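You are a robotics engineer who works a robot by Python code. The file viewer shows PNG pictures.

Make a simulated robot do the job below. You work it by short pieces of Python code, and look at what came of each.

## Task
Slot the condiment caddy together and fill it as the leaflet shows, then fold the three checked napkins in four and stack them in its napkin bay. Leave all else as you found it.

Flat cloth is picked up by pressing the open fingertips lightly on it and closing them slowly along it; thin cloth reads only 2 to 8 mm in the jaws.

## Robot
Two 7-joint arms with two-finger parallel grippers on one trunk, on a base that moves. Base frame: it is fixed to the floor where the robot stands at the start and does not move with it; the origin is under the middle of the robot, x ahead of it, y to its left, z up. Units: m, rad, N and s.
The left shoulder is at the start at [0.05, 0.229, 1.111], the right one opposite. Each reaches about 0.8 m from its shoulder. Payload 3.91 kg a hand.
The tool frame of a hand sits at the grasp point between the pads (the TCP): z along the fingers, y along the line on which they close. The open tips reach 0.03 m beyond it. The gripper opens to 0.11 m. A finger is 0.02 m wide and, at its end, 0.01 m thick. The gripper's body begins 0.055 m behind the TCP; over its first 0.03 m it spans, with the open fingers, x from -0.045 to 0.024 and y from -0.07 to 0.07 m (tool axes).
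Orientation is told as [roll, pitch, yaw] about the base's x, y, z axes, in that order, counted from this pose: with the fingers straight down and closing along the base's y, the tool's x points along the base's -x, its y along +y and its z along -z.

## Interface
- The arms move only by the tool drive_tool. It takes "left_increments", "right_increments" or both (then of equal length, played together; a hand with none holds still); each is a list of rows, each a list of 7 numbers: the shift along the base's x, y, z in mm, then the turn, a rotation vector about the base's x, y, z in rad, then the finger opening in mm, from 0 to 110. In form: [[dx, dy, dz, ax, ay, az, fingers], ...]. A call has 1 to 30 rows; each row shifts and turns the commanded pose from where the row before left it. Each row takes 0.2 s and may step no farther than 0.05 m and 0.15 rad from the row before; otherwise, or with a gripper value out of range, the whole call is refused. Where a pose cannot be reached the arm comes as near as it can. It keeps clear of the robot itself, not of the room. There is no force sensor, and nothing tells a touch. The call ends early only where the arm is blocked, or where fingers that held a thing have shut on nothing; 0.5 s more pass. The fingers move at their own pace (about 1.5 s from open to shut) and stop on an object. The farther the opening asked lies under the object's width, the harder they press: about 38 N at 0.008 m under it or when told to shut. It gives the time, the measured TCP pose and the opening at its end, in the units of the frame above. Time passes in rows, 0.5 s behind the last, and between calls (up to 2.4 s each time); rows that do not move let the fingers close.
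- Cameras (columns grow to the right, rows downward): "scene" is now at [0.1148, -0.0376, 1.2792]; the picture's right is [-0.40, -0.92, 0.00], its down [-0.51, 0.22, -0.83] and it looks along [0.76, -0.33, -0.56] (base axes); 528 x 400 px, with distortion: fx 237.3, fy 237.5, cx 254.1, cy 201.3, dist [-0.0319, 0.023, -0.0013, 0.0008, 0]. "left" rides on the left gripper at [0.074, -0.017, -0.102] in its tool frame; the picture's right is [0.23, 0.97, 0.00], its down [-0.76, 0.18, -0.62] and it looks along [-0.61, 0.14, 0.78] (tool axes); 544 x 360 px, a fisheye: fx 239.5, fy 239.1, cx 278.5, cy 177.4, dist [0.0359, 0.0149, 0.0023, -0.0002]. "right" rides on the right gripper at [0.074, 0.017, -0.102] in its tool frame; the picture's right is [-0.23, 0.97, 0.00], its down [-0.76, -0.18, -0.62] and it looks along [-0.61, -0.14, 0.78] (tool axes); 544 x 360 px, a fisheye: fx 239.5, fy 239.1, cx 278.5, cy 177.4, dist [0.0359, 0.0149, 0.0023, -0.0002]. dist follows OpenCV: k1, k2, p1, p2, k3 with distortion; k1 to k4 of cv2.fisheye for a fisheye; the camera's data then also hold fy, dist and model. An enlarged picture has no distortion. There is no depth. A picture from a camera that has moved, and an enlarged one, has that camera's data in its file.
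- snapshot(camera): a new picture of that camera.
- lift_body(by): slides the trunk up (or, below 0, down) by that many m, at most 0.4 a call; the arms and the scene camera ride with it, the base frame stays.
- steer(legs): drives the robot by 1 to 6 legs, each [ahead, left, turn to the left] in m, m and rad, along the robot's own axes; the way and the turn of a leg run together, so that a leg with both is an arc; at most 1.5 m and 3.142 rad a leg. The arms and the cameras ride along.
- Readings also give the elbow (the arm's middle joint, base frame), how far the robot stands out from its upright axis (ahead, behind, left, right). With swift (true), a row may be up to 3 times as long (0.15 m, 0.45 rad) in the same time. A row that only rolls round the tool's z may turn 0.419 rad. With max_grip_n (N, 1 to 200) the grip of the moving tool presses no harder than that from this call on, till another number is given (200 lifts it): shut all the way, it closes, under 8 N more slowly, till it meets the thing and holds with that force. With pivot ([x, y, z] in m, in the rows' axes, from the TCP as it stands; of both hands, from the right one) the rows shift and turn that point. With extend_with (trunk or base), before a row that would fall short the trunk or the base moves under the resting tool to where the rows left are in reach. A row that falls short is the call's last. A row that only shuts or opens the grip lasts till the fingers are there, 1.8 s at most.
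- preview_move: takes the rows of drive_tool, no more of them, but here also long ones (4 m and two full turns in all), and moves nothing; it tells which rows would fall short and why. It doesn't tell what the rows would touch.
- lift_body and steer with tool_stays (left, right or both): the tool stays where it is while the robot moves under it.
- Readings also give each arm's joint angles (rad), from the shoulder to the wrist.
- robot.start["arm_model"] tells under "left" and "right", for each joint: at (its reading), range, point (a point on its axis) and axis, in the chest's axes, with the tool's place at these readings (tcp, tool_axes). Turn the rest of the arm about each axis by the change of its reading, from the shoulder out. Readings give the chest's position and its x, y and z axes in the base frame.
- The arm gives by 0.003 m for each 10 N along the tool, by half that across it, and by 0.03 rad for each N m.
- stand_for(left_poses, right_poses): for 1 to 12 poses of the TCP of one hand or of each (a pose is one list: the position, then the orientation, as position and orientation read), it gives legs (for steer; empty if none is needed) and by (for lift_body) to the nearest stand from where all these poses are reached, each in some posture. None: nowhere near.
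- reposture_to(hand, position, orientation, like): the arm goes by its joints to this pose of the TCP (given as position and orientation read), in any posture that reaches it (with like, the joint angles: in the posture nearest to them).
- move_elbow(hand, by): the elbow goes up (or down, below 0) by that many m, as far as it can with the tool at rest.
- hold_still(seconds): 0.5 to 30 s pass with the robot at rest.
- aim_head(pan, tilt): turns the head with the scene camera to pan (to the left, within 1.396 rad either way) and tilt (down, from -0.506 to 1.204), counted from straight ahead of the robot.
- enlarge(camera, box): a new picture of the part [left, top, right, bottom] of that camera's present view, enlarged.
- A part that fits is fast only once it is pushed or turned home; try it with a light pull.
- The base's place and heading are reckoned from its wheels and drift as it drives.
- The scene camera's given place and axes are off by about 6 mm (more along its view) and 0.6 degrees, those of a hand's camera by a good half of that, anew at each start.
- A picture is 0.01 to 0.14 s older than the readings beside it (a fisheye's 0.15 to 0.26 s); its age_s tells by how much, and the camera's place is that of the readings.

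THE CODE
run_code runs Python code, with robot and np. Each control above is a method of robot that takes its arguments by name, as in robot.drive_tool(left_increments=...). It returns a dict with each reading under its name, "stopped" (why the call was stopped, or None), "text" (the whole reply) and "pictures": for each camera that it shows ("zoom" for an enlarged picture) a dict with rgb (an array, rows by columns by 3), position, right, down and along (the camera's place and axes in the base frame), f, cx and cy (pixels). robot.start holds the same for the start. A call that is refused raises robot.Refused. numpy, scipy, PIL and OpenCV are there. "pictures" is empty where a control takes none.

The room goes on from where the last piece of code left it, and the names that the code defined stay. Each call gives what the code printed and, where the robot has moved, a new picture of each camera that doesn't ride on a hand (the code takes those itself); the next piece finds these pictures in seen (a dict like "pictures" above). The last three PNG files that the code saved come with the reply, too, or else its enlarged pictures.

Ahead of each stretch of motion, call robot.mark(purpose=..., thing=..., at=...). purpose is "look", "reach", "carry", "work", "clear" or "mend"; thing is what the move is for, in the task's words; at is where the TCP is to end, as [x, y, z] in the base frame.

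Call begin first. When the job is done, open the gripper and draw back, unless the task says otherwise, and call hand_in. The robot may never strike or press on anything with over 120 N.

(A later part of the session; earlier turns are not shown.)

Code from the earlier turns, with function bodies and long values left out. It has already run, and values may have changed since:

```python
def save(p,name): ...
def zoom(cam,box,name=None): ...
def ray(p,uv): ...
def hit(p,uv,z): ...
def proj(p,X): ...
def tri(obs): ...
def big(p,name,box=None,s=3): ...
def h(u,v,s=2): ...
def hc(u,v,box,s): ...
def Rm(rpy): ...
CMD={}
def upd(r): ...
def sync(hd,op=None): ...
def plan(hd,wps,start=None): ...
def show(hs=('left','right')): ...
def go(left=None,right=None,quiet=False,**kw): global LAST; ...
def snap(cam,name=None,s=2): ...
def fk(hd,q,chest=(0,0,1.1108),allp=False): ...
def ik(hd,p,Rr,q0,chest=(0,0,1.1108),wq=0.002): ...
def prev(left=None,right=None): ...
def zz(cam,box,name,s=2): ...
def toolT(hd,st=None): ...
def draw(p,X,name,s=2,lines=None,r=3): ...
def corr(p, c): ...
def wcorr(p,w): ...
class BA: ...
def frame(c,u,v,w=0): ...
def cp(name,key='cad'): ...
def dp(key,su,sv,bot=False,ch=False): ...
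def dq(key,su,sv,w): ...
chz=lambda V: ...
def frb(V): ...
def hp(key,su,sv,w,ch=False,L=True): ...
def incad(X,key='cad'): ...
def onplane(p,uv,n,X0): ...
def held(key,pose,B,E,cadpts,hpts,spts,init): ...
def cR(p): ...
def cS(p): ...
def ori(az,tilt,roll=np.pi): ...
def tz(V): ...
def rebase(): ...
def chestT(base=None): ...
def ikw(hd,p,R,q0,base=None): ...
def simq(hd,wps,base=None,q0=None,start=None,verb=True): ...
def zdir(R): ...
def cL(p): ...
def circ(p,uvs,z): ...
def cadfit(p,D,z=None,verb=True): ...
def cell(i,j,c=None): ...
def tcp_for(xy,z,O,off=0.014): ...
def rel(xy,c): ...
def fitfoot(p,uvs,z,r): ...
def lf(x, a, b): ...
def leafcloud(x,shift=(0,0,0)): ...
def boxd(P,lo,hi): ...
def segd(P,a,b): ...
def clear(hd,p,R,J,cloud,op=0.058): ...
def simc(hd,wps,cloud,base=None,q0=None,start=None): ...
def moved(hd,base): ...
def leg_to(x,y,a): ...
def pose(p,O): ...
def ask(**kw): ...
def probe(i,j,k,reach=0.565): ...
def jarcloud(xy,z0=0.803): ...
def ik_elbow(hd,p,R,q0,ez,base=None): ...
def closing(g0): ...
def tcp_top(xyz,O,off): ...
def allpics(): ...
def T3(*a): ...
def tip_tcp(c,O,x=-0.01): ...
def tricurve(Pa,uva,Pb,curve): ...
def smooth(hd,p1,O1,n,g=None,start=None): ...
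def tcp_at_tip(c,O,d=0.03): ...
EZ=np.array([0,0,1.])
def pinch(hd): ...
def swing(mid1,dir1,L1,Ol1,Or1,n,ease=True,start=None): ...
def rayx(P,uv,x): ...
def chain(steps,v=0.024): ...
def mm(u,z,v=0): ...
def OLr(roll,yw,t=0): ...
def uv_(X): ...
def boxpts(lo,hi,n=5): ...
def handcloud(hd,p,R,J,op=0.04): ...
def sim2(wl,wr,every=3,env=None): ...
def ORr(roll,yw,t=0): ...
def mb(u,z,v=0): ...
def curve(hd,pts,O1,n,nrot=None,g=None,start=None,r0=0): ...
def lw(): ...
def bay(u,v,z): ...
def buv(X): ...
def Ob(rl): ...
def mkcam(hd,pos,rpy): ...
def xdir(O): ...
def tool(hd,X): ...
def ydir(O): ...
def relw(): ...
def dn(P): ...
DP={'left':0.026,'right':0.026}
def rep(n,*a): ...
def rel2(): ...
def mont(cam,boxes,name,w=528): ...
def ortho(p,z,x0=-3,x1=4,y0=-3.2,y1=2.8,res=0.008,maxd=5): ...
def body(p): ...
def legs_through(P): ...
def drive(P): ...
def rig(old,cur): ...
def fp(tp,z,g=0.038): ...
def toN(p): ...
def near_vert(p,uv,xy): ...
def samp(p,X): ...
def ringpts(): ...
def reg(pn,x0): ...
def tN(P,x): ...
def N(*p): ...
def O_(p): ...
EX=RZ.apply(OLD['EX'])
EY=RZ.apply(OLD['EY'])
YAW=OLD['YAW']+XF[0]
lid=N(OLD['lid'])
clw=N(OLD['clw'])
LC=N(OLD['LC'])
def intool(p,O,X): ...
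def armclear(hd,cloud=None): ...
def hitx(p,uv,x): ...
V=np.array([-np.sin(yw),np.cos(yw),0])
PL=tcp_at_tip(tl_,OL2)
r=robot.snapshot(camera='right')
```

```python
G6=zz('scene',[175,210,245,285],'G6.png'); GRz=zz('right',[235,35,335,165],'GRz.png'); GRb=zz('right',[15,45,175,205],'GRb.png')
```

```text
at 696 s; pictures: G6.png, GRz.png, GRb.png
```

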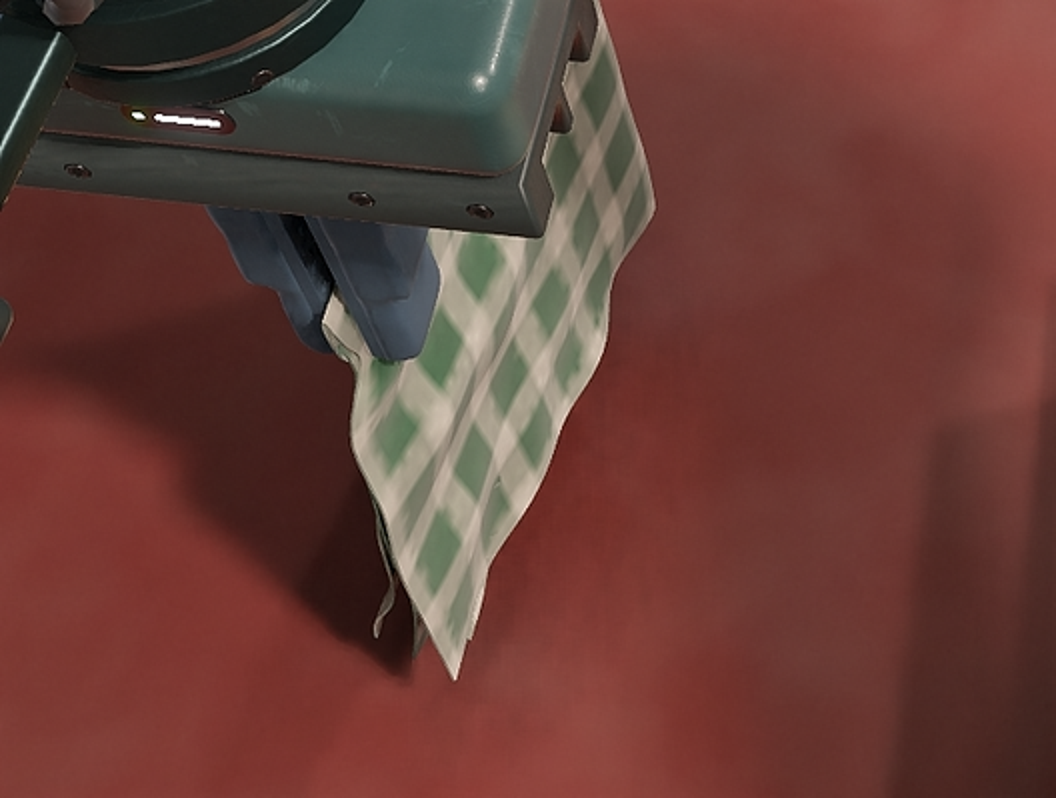

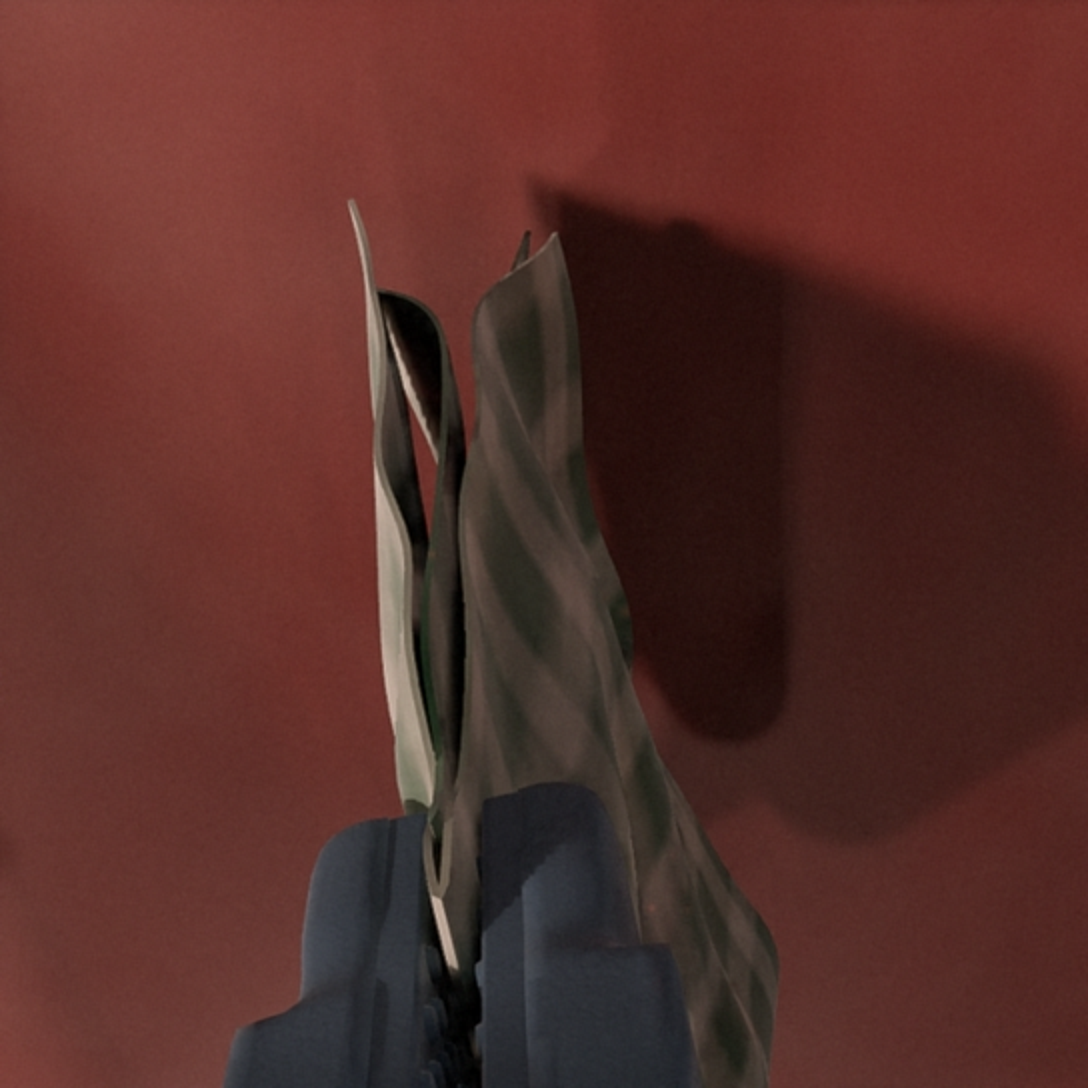

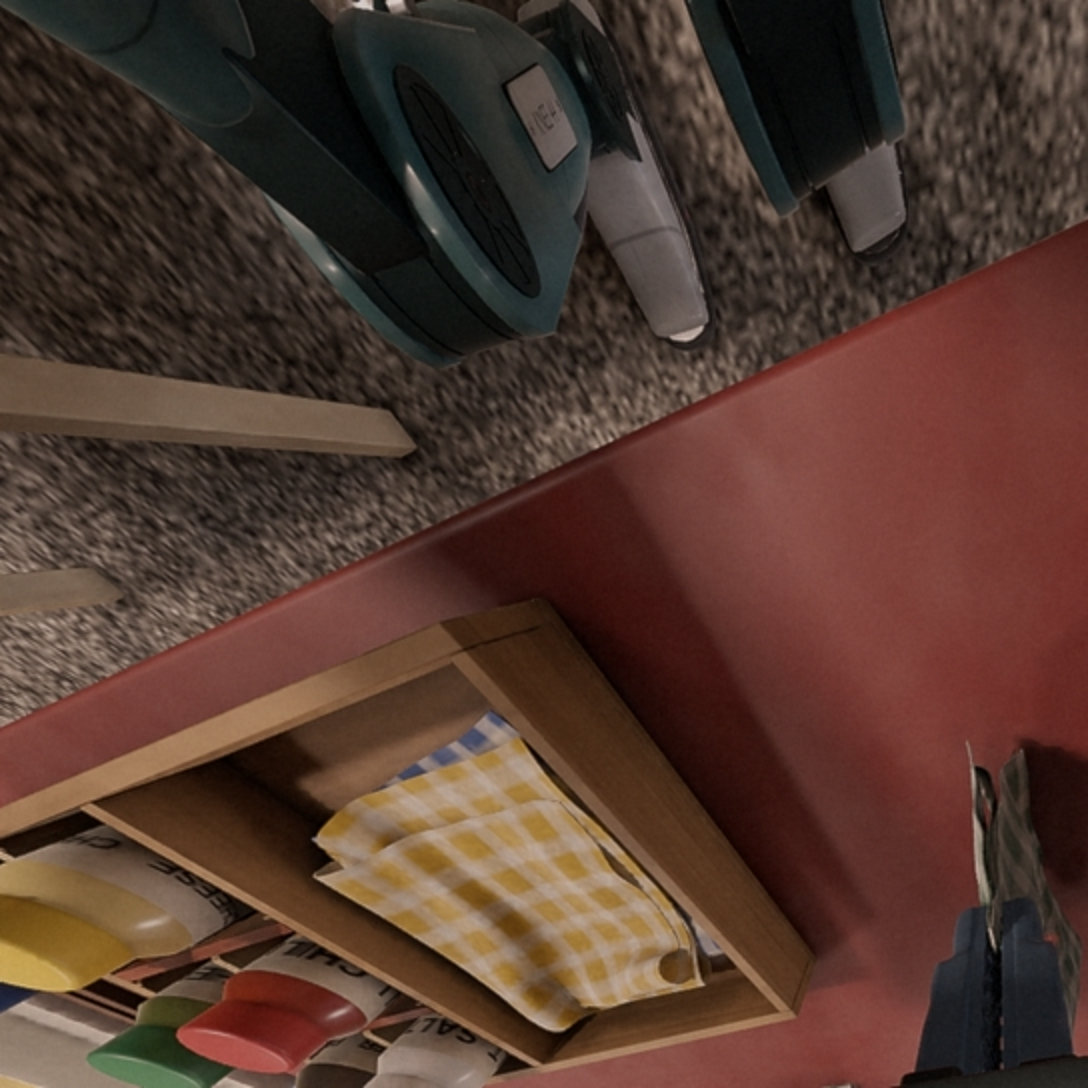

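```python
G7=zz('scene',[268,232,368,322],'G7.png'); GLb=zz('left',[375,110,525,240],'GLb.png'); GLz=zz('left',[235,30,345,175],'GLz.png')
```

```text
at 696 s; pictures: G7.png, GLb.png, GLz.png
```

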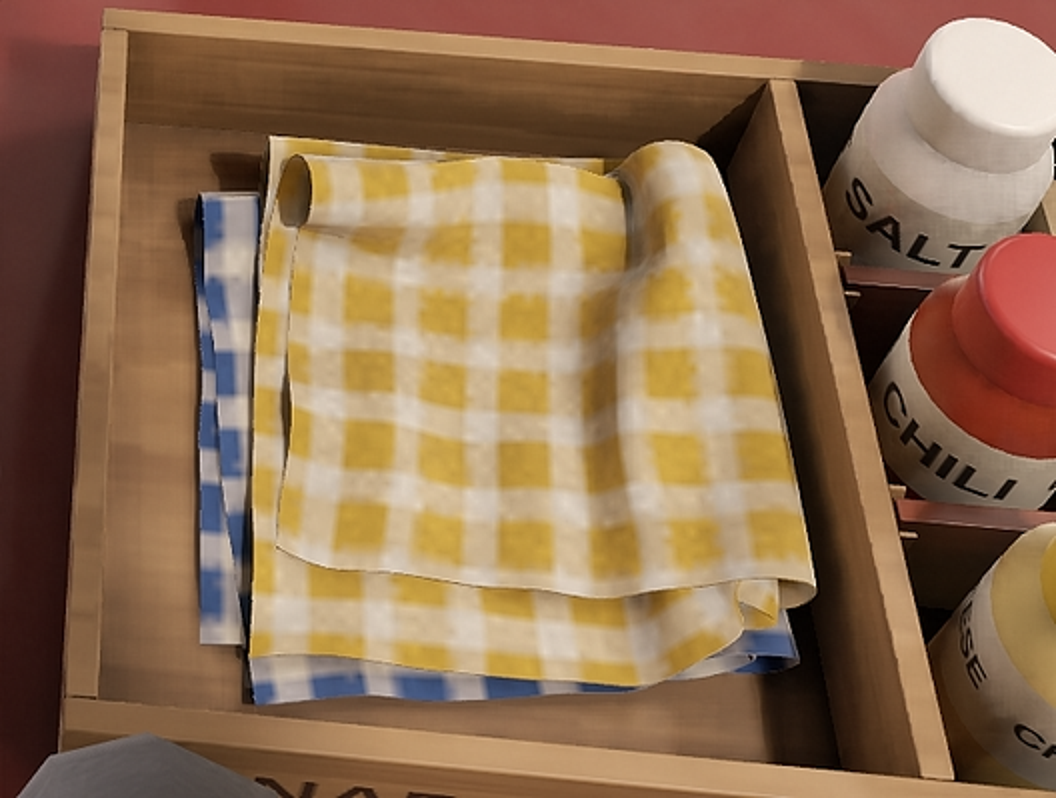

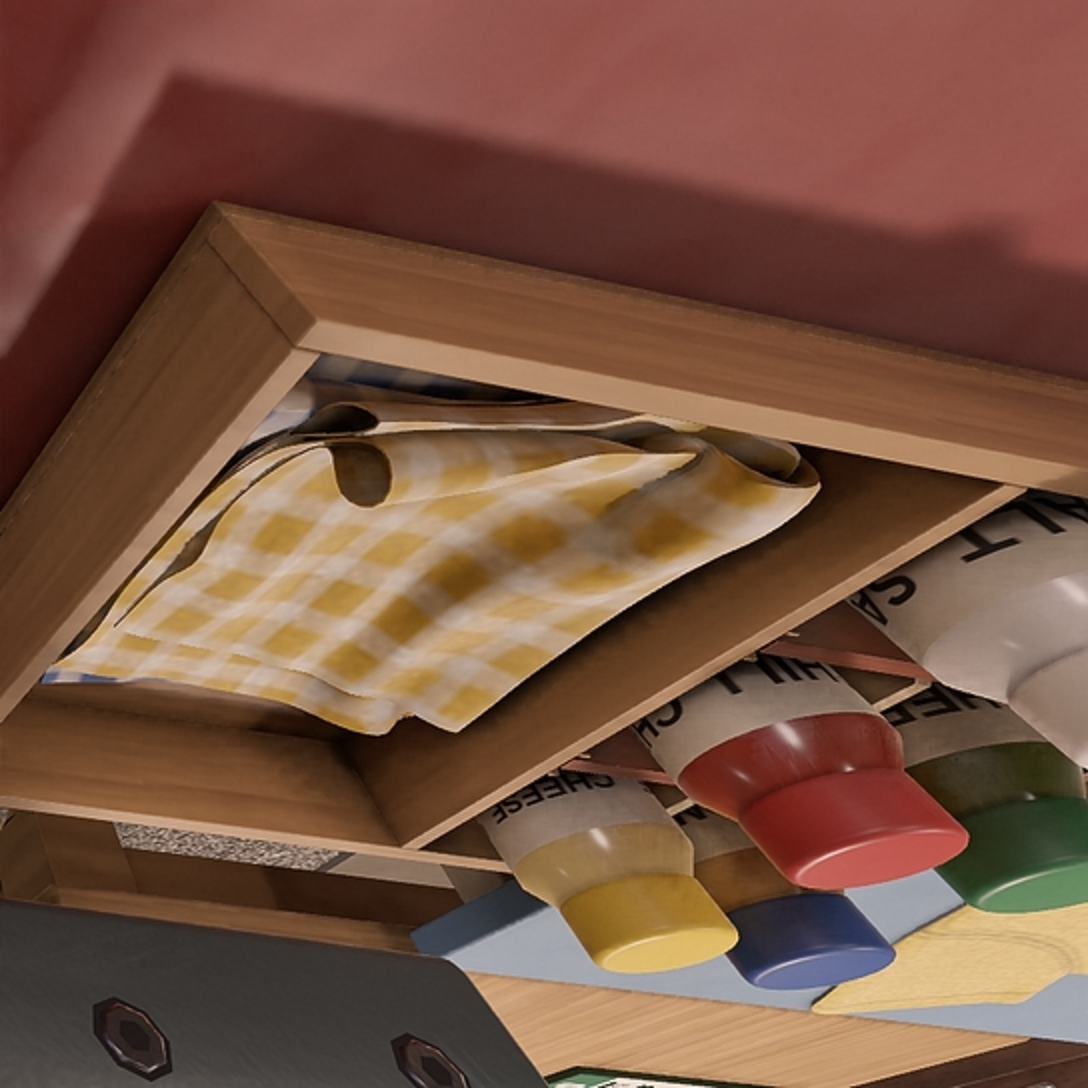

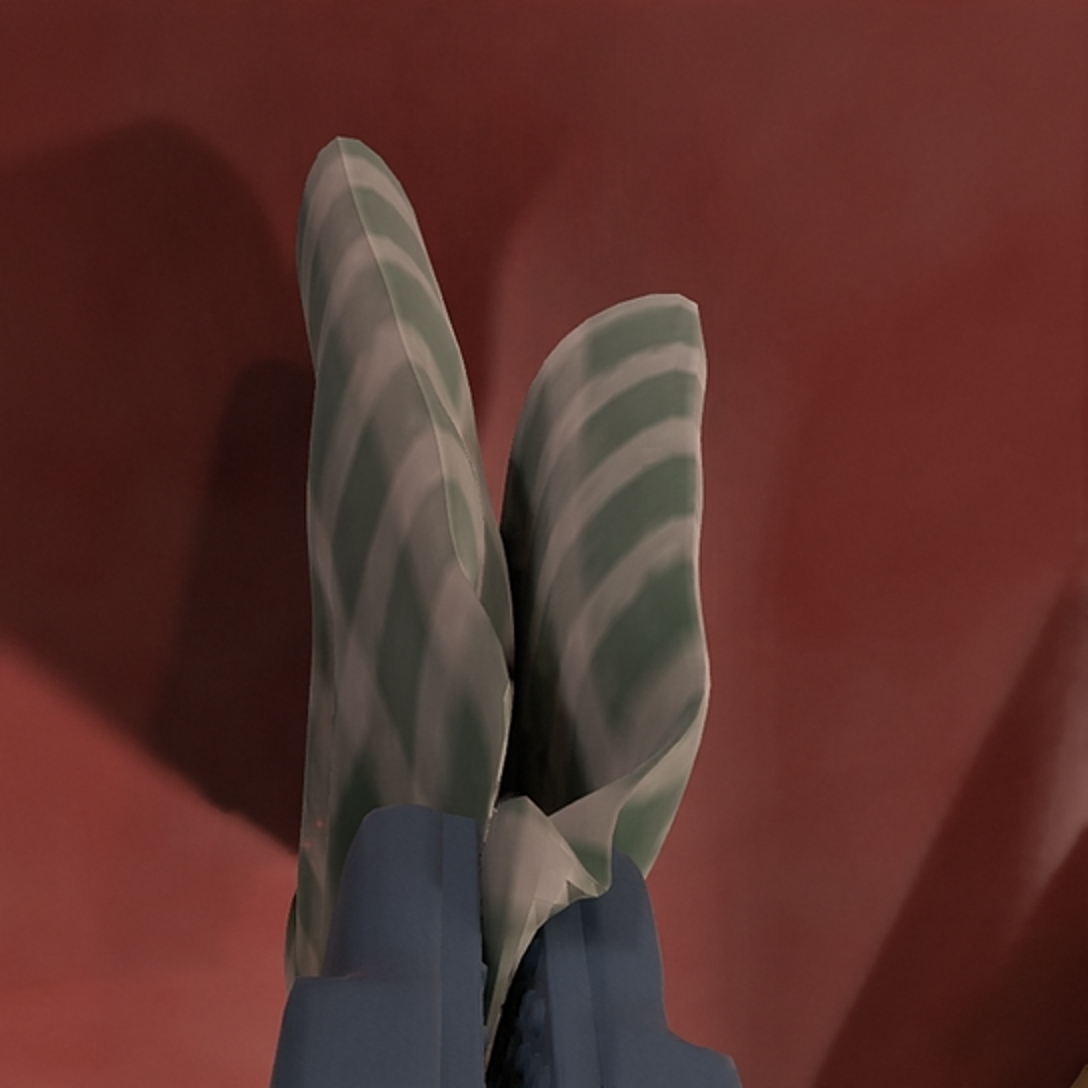

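```python
a=cS(G7); b=cR(GRb); c=cL(GLb)
def pb(X,e=None): print(buv(X),round(float(X[2]),4),e)
for nm,obs in [('yel near-left low',[(a,(250,656)),(b,(520,738))]),('yel top near-left',[(a,(277,548)),(b,(555,800)),(c,(115,628))]),('top near-right',[(a,(815,585)),(b,(313,877)),(c,(457,732))]),
   ('curl far-left',[(a,(300,157)),(b,(672,985)),(c,(372,505))]),('far-right bulge',[(a,(690,145)),(b,(555,1032)),(c,(818,488))]),('rim far-left outer',[(a,(105,10)),(b,(797,1016)),(c,(316,322))]),('rim near-left',[(a,(65,700)),(b,(440,625))])]:
    X,e=T3(*obs); print(nm,end=' '); pb(X,e)
for nm,obs in [('green corner 1',[(cS(G6),(455,680)),(cR(GRz),(351,200))]),('green corner 4',[(cS(G6),(376,636)),(cR(GRz),(557,233))]),('green corner 3',[(cS(G6),(415,657)),(cR(GRz),(528,231))]),('fold bottom',[(cS(G6),(654,210)),(cL(GLz),(697,303))]),('ridge',[(cS(G6),(322,325)),(cR(GRz),(438,895))])]:
    X,e=T3(*obs); print(nm,end=' '); pb(X,e)
pb(pinch('left')); pb(pinch('right'))
```

```text
yel near-left low [[-0.0638  0.0572]] 0.8104 [0.0035, 0.0035]
yel top near-left [[-0.0365  0.0506]] 0.8143 [0.0028, 0.0038, 0.0016]
top near-right [[-0.0428 -0.0846]] 0.8353 [0.0032, 0.0052, 0.0028]
curl far-left [[0.0631 0.0494]] 0.8527 [0.0034, 0.0049, 0.0038]
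far-right bulge [[ 0.0853 -0.0702]] 0.8442 [0.0038, 0.0061, 0.0033]
rim far-left outer [[0.1098 0.1073]] 0.8554 [0.0029, 0.0037, 0.0019]
rim near-left [[-0.0991  0.1069]] 0.8555 [0.0003, 0.0003]
green corner 1 [[-0.0108  0.2651]] 0.8266 [0.0024, 0.0024]
green corner 4 [[0.0024 0.2888]] 0.8193 [0.0024, 0.0024]
green corner 3 [[0.0087 0.2843]] 0.7983 [0.0025, 0.0025]
fold bottom [[0.1286 0.2453]] 0.8253 [0.0001, 0.0001]
ridge [[-0.0076  0.2731]] 0.9617 [0.0018, 0.0018]
[[0.1085 0.2682]] 0.944 None
[[0.0103 0.2714]] 0.9489 None
at 696 s; pictures: none, as the robot has not moved
```

```python
dd=pinch('left')-pinch('right'); Lf=np.linalg.norm(dd); dd=(EX*np.hypot(dd[0],dd[1])+EZ*dd[2])/Lf; print(Lf,dd)
steps=[(bay(0.016,0.16,0.948),dd,Lf,*Ob(0),0.024),(bay(0.009,0.075,0.928),dd,Lf,*Ob(0.12),0.022),(bay(0.008,0.025,0.894),dd,Lf,*Ob(0.22),0.018),(bay(0.008,-0.004,0.873),dd,Lf,*Ob(0.28),0.016),(bay(0.008,-0.040,0.858),dd,Lf,*Ob(0.3),0.014)]
wl,wr=chain(steps); print(len(wl))
sim2(wl+rel2(),wr+rel2(),3)
print(robot.preview_move(left_increments=plan('left',wl+rel2())[0],right_increments=plan('right',wr+rel2())[0])['text'][:500])
```

```text
0.09836112563625658 [ 0.9765 -0.2096 -0.0506]
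19
3 L [0.529 0.137 0.971] [ 1.6  0.4 -1.8  1.4 -1.4  1.4  1. ] R [0.425 0.161 0.975] [ 1.6 -0.  -1.8  1.6 -1.7  1.3 -1.4] err 0.0 hh 0.013 fore Lenv 0.107 upper Renv 0.121 fing
6 L [0.497 0.079 0.966] [ 1.5  0.3 -1.8  1.4 -1.4  1.4  1.1] R [0.393 0.101 0.971] [ 1.6  0.1 -1.9  1.9 -1.8  1.3 -1.4] err 0.0 hh 0.024 box Lenv 0.085 fing Renv 0.089 fing
9 L [0.479 0.02  0.951] [ 1.5  0.1 -1.7  1.3 -1.4  1.3  1.1] R [0.375 0.042 0.956] [ 1.7  0.3 -1.9  2.  -1.8  1.4 -1.4] err 0.0 hh 0.024 box Lenv 0.066 fing Renv 0.071 fing
12 L [ 0.47  -0.015  0.925] [ 1.4  0.1 -1.7  1.2 -1.4  1.2  1.1] R [0.366 0.008 0.93 ] [ 1.6  0.3 -2.   2.  -1.9  1.4 -1.4] err 0.0 hh 0.024 box Lenv 0.040 fing Renv 0.045 fing
15 L [ 0.464 -0.044  0.902] [ 1.3 -0.  -1.7  1.1 -1.5  1.2  1. ] R [ 0.36  -0.022  0.907] [ 1.6  0.3 -2.1  2.  -1.9  1.4 -1.4] err 0.0 hh 0.024 box Lenv 0.017 fing Renv 0.021 fing
18 L [ 0.457 -0.076  0.885] [ 1.3 -0.1 -1.7  1.  -1.5  1.1  1. ] R [ 0.353 -0.054  0.89 ] [ 1.6  0.4 -2.2  2.  -2.   1.4 -1.4] err 0.0 hh 0.024 box Lenv 0.000 fing Renv 0.004 fing
21 L [ 0.452 -0.1    0.881] [ 1.3 -0.2 -1.7  0.8 -1.4  1.1  1. ] R [ 0.348 -0.077  0.886] [ 1.6  0.5 -2.2  2.1 -2.   1.3 -1.4] err 0.0 hh 0.024 box Lenv 0.000 fing Renv 0.000 fing
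24 L [ 0.449 -0.115  0.929] [ 1.4 -0.2 -1.7  0.9 -1.4  1.2  1. ] R [ 0.345 -0.093  0.934] [ 1.7  0.5 -2.2  2.2 -1.9  1.4 -1.5] err 0.0 hh 0.024 box Lenv 0.001 fing Renv 0.005 fing
25 L [ 0.449 -0.115  0.954] [ 1.4 -0.2 -1.6  0.9 -1.4  1.2  1. ] R [ 0.345 -0.093  0.959] [ 1.8  0.6 -2.1  2.2 -1.9  1.4 -1.5] err 0.0 hh 0.024 box Lenv 0.034 fing Renv 0.040 fing
every row is in reach
at 696 s; pictures: scene
```

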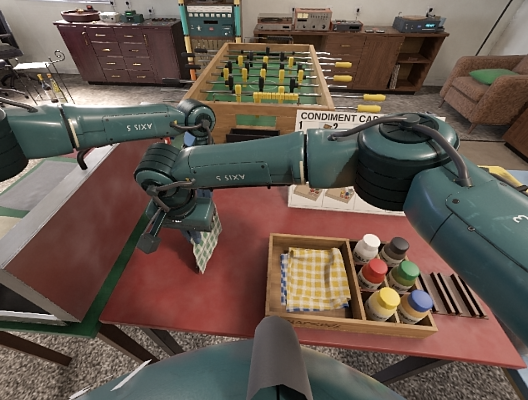

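```python
sim2(wl+rel2(),wr+rel2(),4,env=np.r_[lid,clw,LC])
robot.mark(purpose='carry',thing='green checked napkin',at=list(map(float,wr[-1]['p'])))
go(wl,wr)
G7=zz('scene',[240,200,390,335],'G7.png'); GR=snap('right','GR.png'); GL=snap('left','GL.png')
```

```text
4 L [0.516 0.118 0.971] [ 1.6  0.4 -1.8  1.4 -1.4  1.4  1. ] R [0.412 0.141 0.976] [ 1.6  0.  -1.8  1.7 -1.7  1.3 -1.4] err 0.0 hh 0.013 fore Lenv 0.104 fing Renv 0.109 fing
8 L [0.485 0.04  0.956] [ 1.5  0.2 -1.7  1.3 -1.4  1.4  1.1] R [0.381 0.062 0.961] [ 1.6  0.2 -1.9  2.  -1.8  1.4 -1.4] err 0.0 hh 0.024 box Lenv 0.072 fing Renv 0.076 fing
12 L [ 0.47  -0.015  0.925] [ 1.4  0.1 -1.7  1.2 -1.4  1.2  1.1] R [0.366 0.008 0.93 ] [ 1.6  0.3 -2.   2.  -1.9  1.4 -1.4] err 0.0 hh 0.024 box Lenv 0.055 fing Renv 0.061 fing
16 L [ 0.462 -0.053  0.895] [ 1.3 -0.  -1.7  1.1 -1.5  1.2  1. ] R [ 0.358 -0.031  0.9  ] [ 1.6  0.3 -2.1  2.  -1.9  1.4 -1.4] err 0.0 hh 0.024 box Lenv 0.040 fing Renv 0.043 fing
20 L [ 0.454 -0.088  0.88 ] [ 1.3 -0.2 -1.7  0.9 -1.5  1.1  1. ] R [ 0.351 -0.066  0.885] [ 1.6  0.4 -2.2  2.  -2.   1.3 -1.4] err 0.0 hh 0.024 box Lenv 0.030 fing Renv 0.031 fing
24 L [ 0.449 -0.115  0.929] [ 1.4 -0.2 -1.7  0.9 -1.4  1.2  1. ] R [ 0.345 -0.093  0.934] [ 1.7  0.5 -2.2  2.2 -1.9  1.4 -1.5] err 0.0 hh 0.024 box Lenv 0.015 fing Renv 0.019 fing
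25 L [ 0.449 -0.115  0.954] [ 1.4 -0.2 -1.6  0.9 -1.4  1.2  1. ] R [ 0.345 -0.093  0.959] [ 1.8  0.6 -2.1  2.2 -1.9  1.4 -1.5] err 0.0 hh 0.024 box Lenv 0.032 fing Renv 0.036 fing
left [ 0.4543 -0.0883  0.8791] [ 0.302 -0.132  2.89 ] open 0.0025 q [1.269, -0.157, -1.695, 0.88, -1.47, 1.14, 0.972] elb [0.3949, 0.2339, 1.135]
right [ 0.3525 -0.0654  0.8843] [-0.302 -0.162 -0.157] open 0.0034 q [1.585, 0.428, -2.173, 2.035, -1.997, 1.353, -1.445] elb [0.2848, -0.2573, 1.2209]
t 700.5 base [0.0304, 0.1533, -0.223] chest [0.0294, 0.152, 1.2276]
at 701 s; pictures: scene, G7.png, GR.png, GL.png
```

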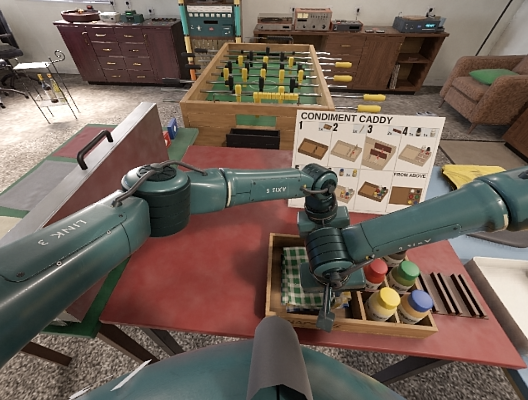

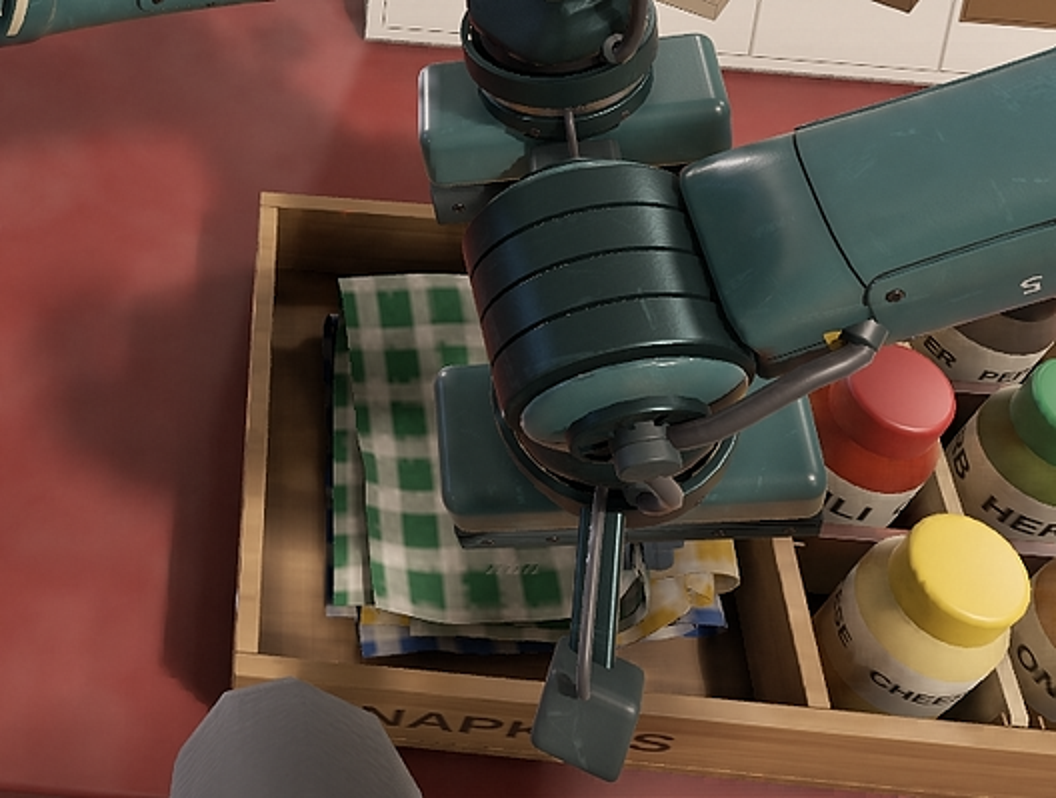

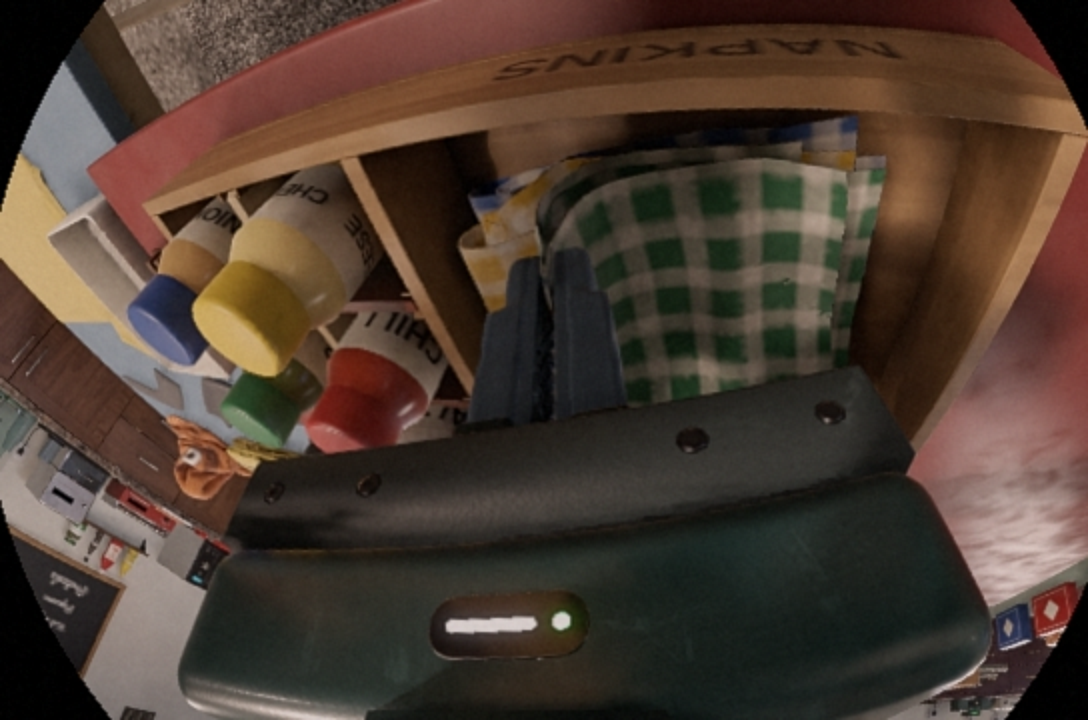

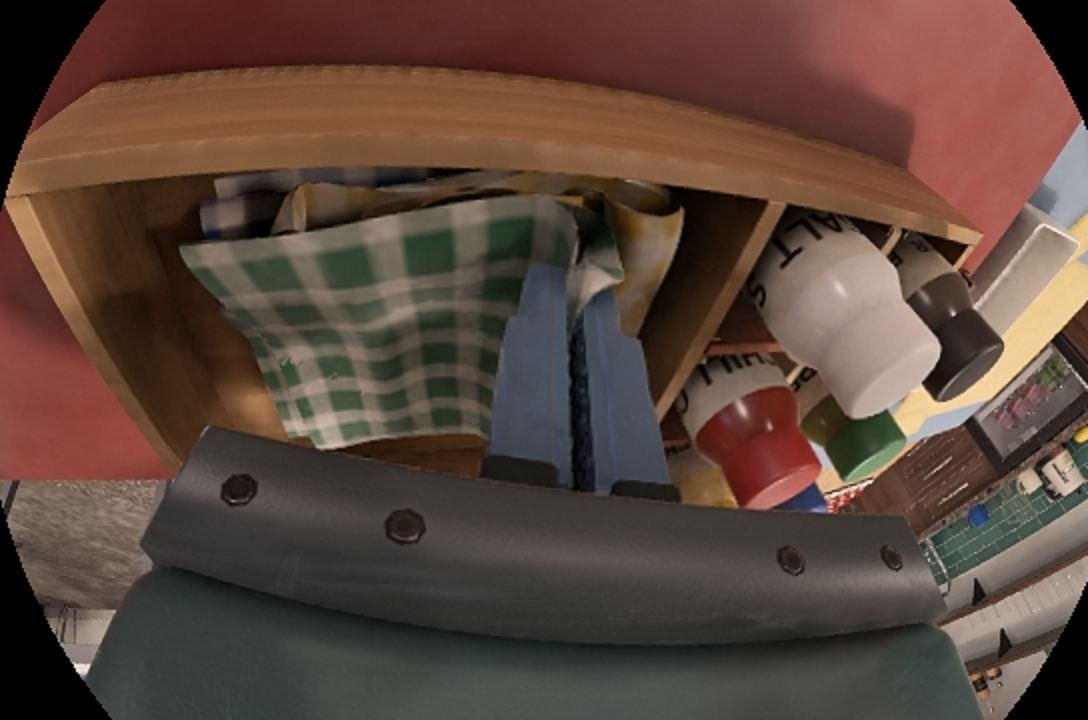

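```python
robot.mark(purpose='clear',thing='green checked napkin',at=list(map(float,CMD['right'][0]-EY*0.028+EZ*0.074)))
go(rel2(),rel2())
G7=zz('scene',[240,200,390,335],'G7.png'); GR=snap('right','GR.png'); GL=snap('left','GL.png')
```

```text
left [ 0.4486 -0.1157  0.9532] [ 0.302 -0.132  2.89 ] open 0.0194 q [1.393, -0.211, -1.632, 0.887, -1.422, 1.243, 1.04] elb [0.3958, 0.2171, 1.1739]
right [ 0.3462 -0.0933  0.9593] [-0.302 -0.162 -0.159] open 0.0203 q [1.766, 0.581, -2.112, 2.189, -1.859, 1.426, -1.539] elb [0.2531, -0.293, 1.2699]
t 702.5 base [0.0304, 0.1533, -0.223] chest [0.0294, 0.1517, 1.2276]
at 702 s; pictures: scene, G7.png, GR.png, GL.png
```

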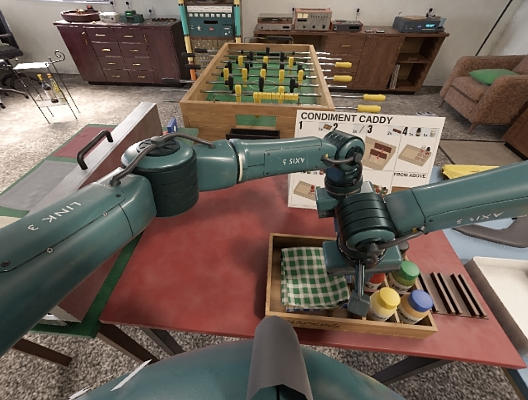

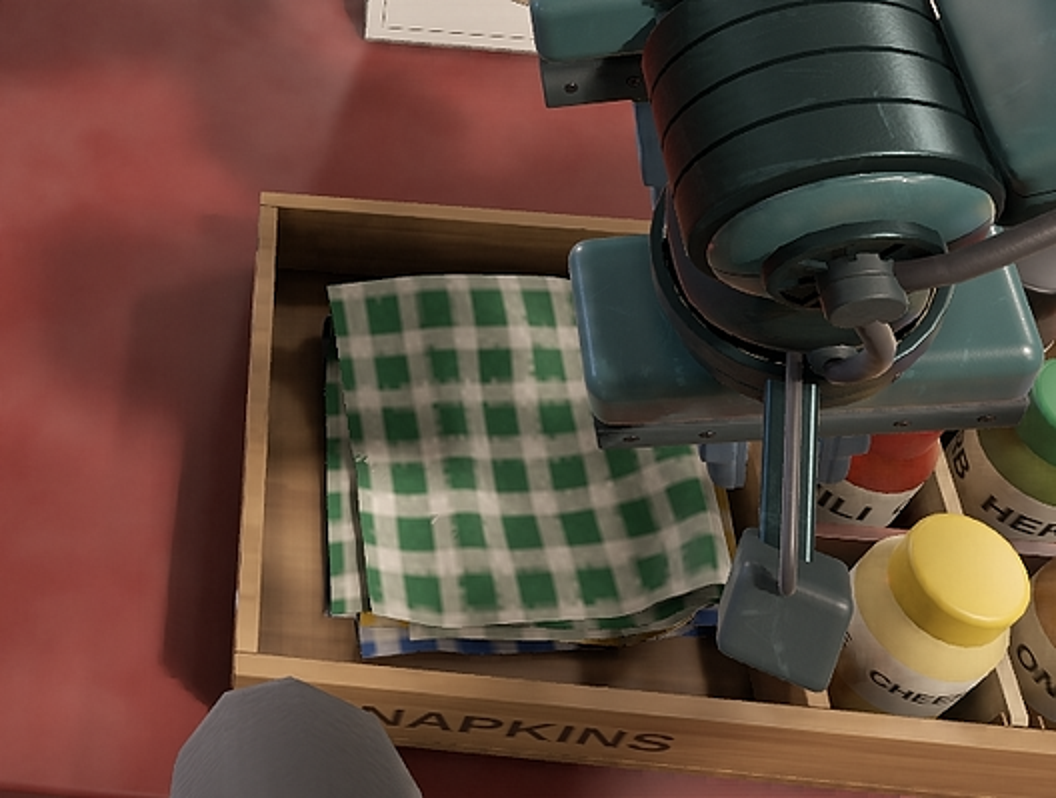

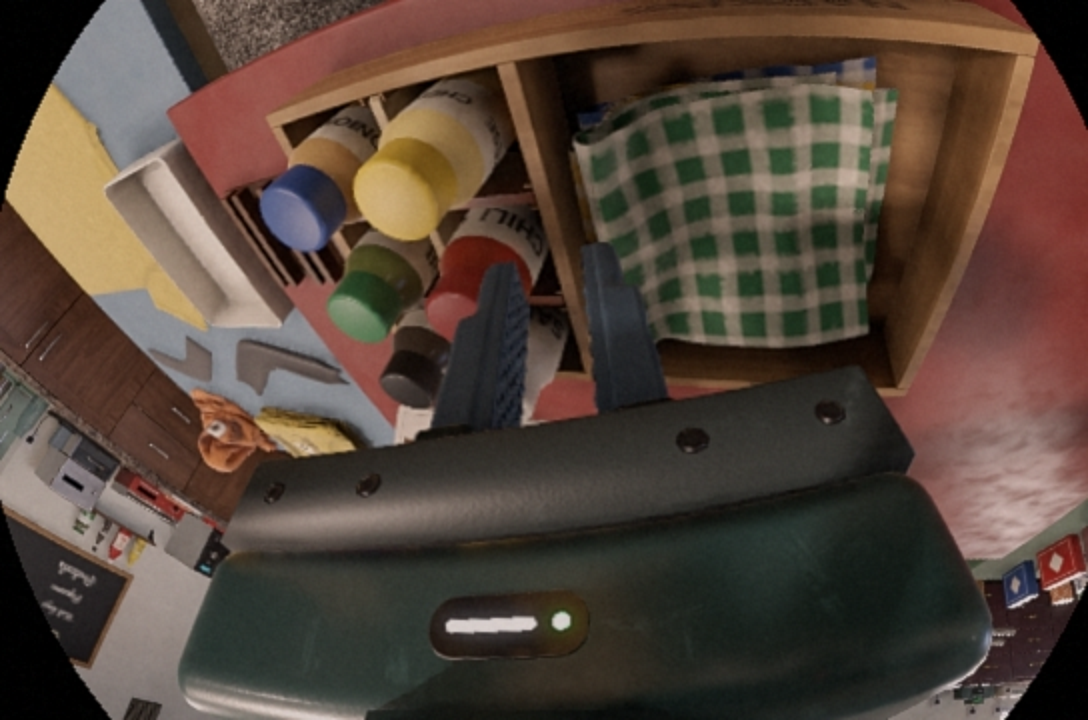

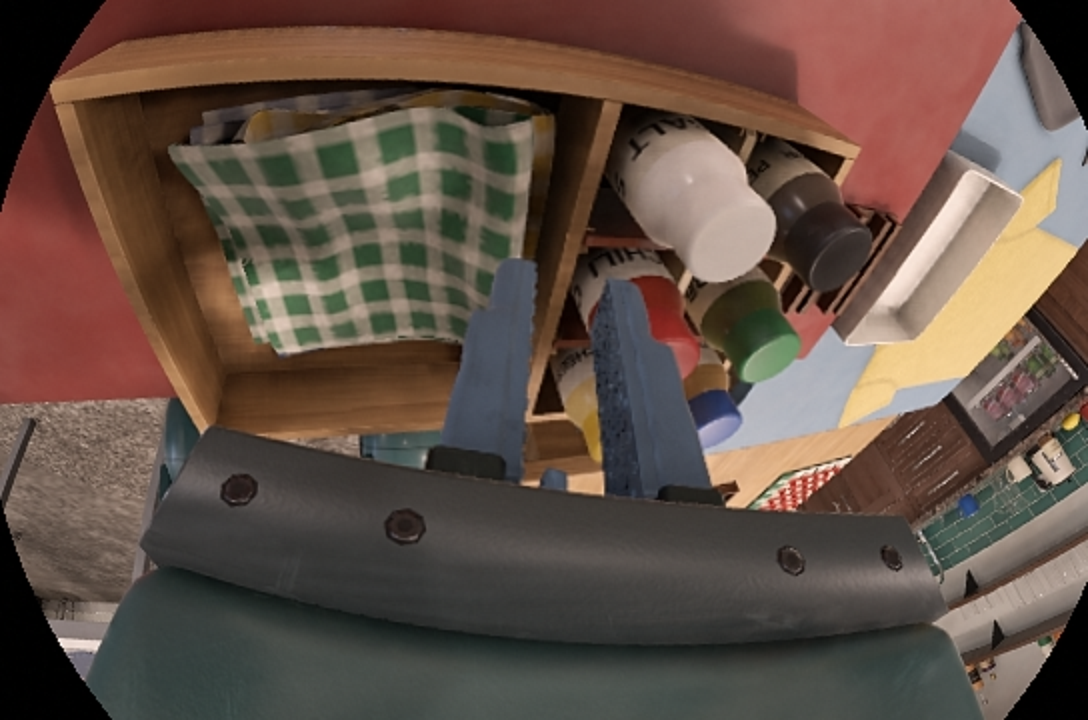

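```python
GRb=zz('right',[270,10,470,200],'GRb.png'); GLb=zz('left',[70,25,300,195],'GLb.png')
wl=curve('left',[N(0.57,-0.15,1.04),N(0.55,0.10,1.13)],ori(YAW-0.5,0.05),14,14,70)
wr=curve('right',[N(0.46,-0.27,1.03),N(0.45,-0.40,1.12)],ori(YAW+np.pi-0.7,-0.05),14,14,70)
sim2(wl,wr,2)
print(robot.preview_move(left_increments=plan('left',wl)[0],right_increments=plan('right',wr)[0])['text'][:500])
```

```text
2 L [ 0.455 -0.088  0.982] [ 1.5 -0.1 -1.6  1.  -1.4  1.3  1. ] R [ 0.344 -0.098  0.982] [ 1.8  0.6 -2.1  2.2 -1.8  1.4 -1.5] err 0.0 hh 0.018 box Lenv 0.048 fing Renv 0.047 fing
4 L [ 0.462 -0.046  1.02 ] [ 1.5  0.  -1.6  1.2 -1.4  1.4  1. ] R [ 0.342 -0.11   1.014] [ 1.9  0.7 -2.   2.2 -1.7  1.5 -1.5] err 0.0 hh 0.022 box Lenv 0.091 fing Renv 0.071 fing
6 L [0.469 0.01  1.054] [ 1.6  0.2 -1.6  1.4 -1.4  1.4  1. ] R [ 0.339 -0.129  1.044] [ 1.9  0.8 -2.   2.2 -1.6  1.5 -1.5] err 0.0 hh 0.028 body Lenv 0.145 fing Renv 0.099 fing
8 L [0.475 0.074 1.085] [ 1.7  0.4 -1.6  1.6 -1.4  1.5  0.9] R [ 0.333 -0.156  1.073] [ 2.   1.  -2.   2.2 -1.5  1.5 -1.5] err 0.0 hh 0.079 body Lenv 0.152 upper Renv 0.125 fing
10 L [0.479 0.139 1.109] [ 1.7  0.6 -1.6  1.8 -1.4  1.6  0.9] R [ 0.325 -0.189  1.096] [ 2.1  1.1 -1.9  2.2 -1.4  1.6 -1.6] err 0.0 hh 0.166 body Lenv 0.150 upper Renv 0.149 fing
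12 L [0.482 0.195 1.123] [ 1.8  0.7 -1.5  1.9 -1.4  1.6  0.7] R [ 0.318 -0.221  1.112] [ 2.1  1.2 -1.9  2.2 -1.4  1.6 -1.6] err 0.0 hh 0.252 body Lenv 0.150 upper Renv 0.169 fing
14 L [0.482 0.235 1.13 ] [ 1.8  0.8 -1.5  1.9 -1.4  1.7  0.6] R [ 0.312 -0.246  1.12 ] [ 2.1  1.3 -1.9  2.1 -1.4  1.7 -1.6] err 0.0 hh 0.326 body Lenv 0.153 upper Renv 0.183 fing
every row is in reach
at 702 s; pictures: scene, GRb.png, GLb.png
```

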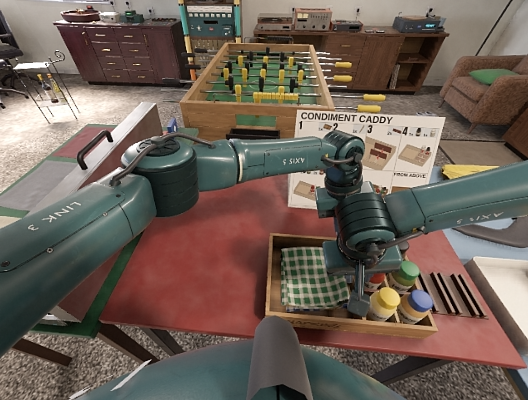

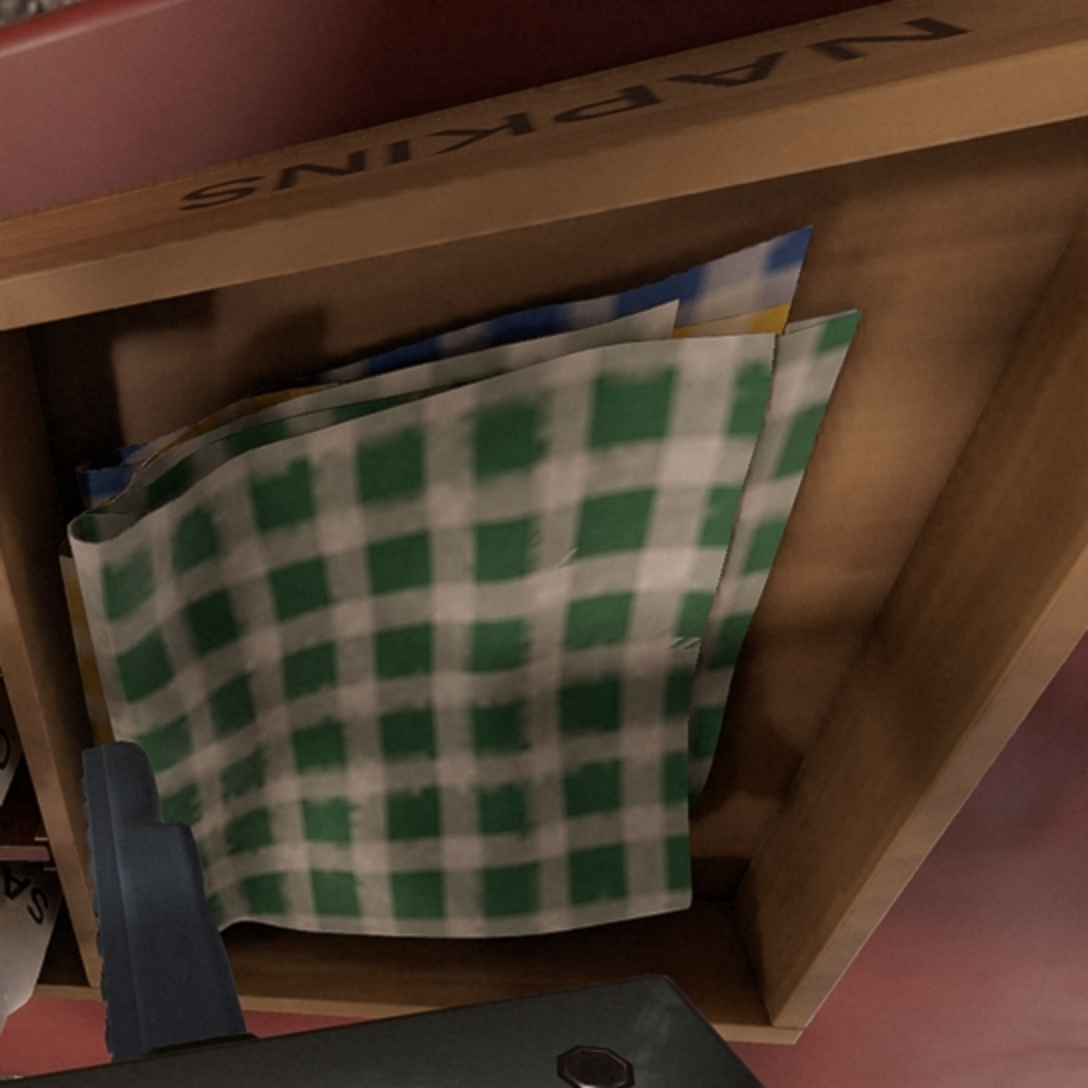

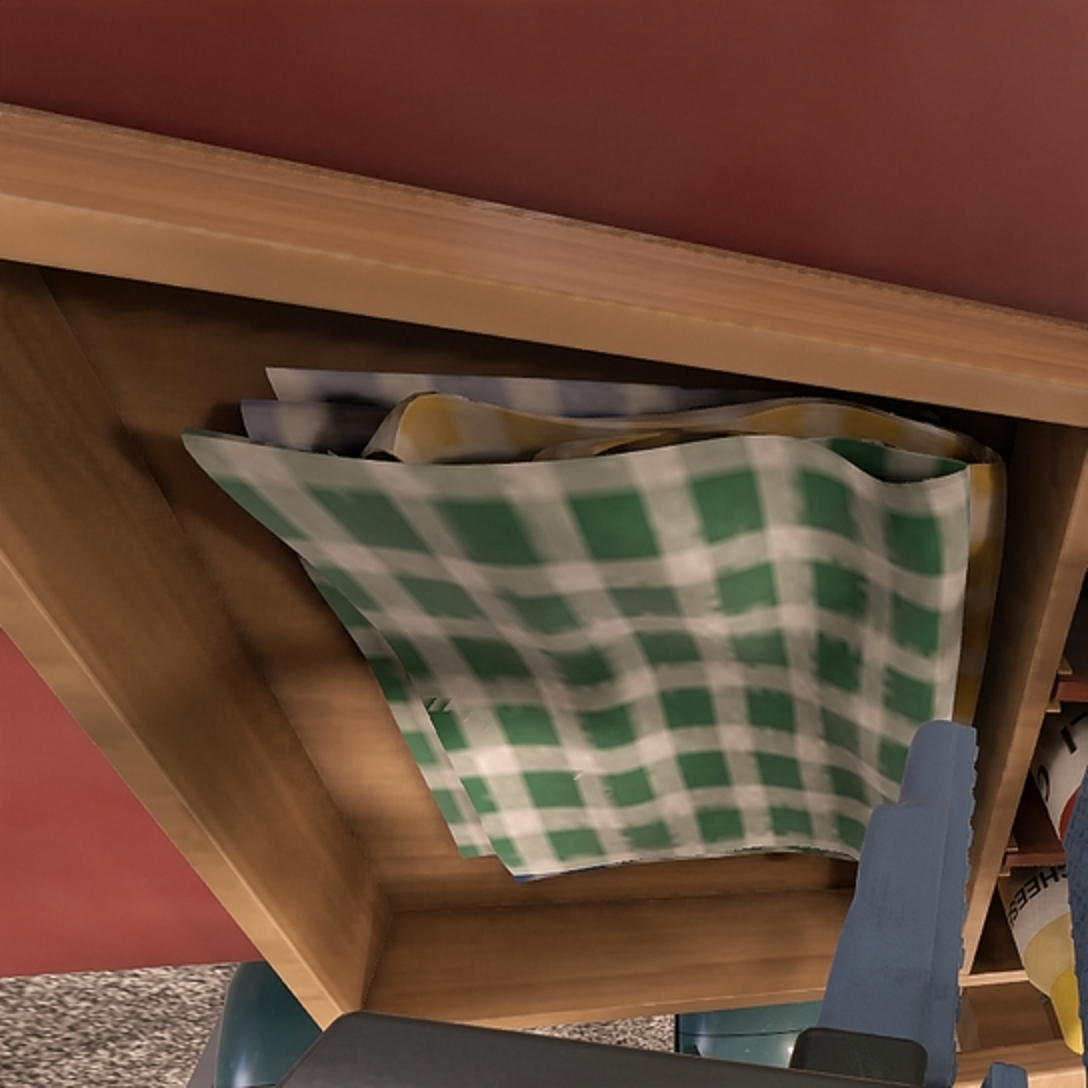

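```python
wl=curve('left',[N(0.57,-0.15,1.04),N(0.55,0.08,1.12)],ori(YAW-0.15,0.0),13,13,70)
wr=curve('right',[N(0.46,-0.27,1.03),N(0.45,-0.40,1.12)],ori(YAW+np.pi-0.15,-0.05),13,13,70)
sim2(wl,wr,4)
print(robot.preview_move(left_increments=plan('left',wl)[0],right_increments=plan('right',wr)[0])['text'][:300])
robot.mark(purpose='clear',thing='condiment caddy',at=list(map(float,wr[-1]['p'])))
go(wl,wr)
Z0=snap('scene','Z0.png'); Z1=zz('scene',[255,215,450,345],'Z1.png'); Z2=zz('scene',[285,108,450,222],'Z2.png')
```

```text
4 L [ 0.463 -0.043  1.022] [ 1.6  0.  -1.6  1.2 -1.4  1.4  1.1] R [ 0.342 -0.112  1.019] [ 1.9  0.8 -2.   2.2 -1.7  1.4 -1.7] err 0.0 hh 0.021 box Lenv 0.048 fing Renv 0.048 fing
8 L [0.475 0.082 1.086] [ 1.7  0.4 -1.6  1.6 -1.4  1.5  1.1] R [ 0.331 -0.166  1.081] [ 2.   1.  -2.   2.2 -1.5  1.5 -1.9] err 0.0 hh 0.049 box Lenv 0.149 fing Renv 0.104 fing
12 L [0.479 0.197 1.118] [ 1.8  0.7 -1.6  1.9 -1.4  1.6  1. ] R [ 0.315 -0.234  1.116] [ 2.1  1.3 -1.9  2.2 -1.4  1.6 -2.2] err 0.0 hh 0.185 body Lenv 0.152 upper Renv 0.156 fing
13 L [0.48  0.215 1.12 ] [ 1.8  0.7 -1.6  1.9 -1.4  1.7  1. ] R [ 0.312 -0.246  1.12 ] [ 2.1  1.3 -1.9  2.1 -1.4  1.6 -2.2] err 0.0 hh 0.346 body Lenv 0.155 upper Renv 0.186 fing
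every row is in reach
left [0.48   0.2151 1.1189] [0.005 0.004 2.778] open 0.07 q [1.803, 0.75, -1.595, 1.89, -1.367, 1.637, 1.002] elb [0.3989, 0.505, 1.283]
right [ 0.3131 -0.2463  1.1194] [ 0.    -0.049 -0.354] open 0.0704 q [2.145, 1.321, -1.922, 2.133, -1.382, 1.644, -2.213] elb [0.0438, -0.3899, 1.274]
t 705.5 base [0.0304, 0.1533, -0.223] chest [0.0293, 0.1518, 1.2279]
at 705 s; pictures: scene, Z0.png, Z1.png, Z2.png
```

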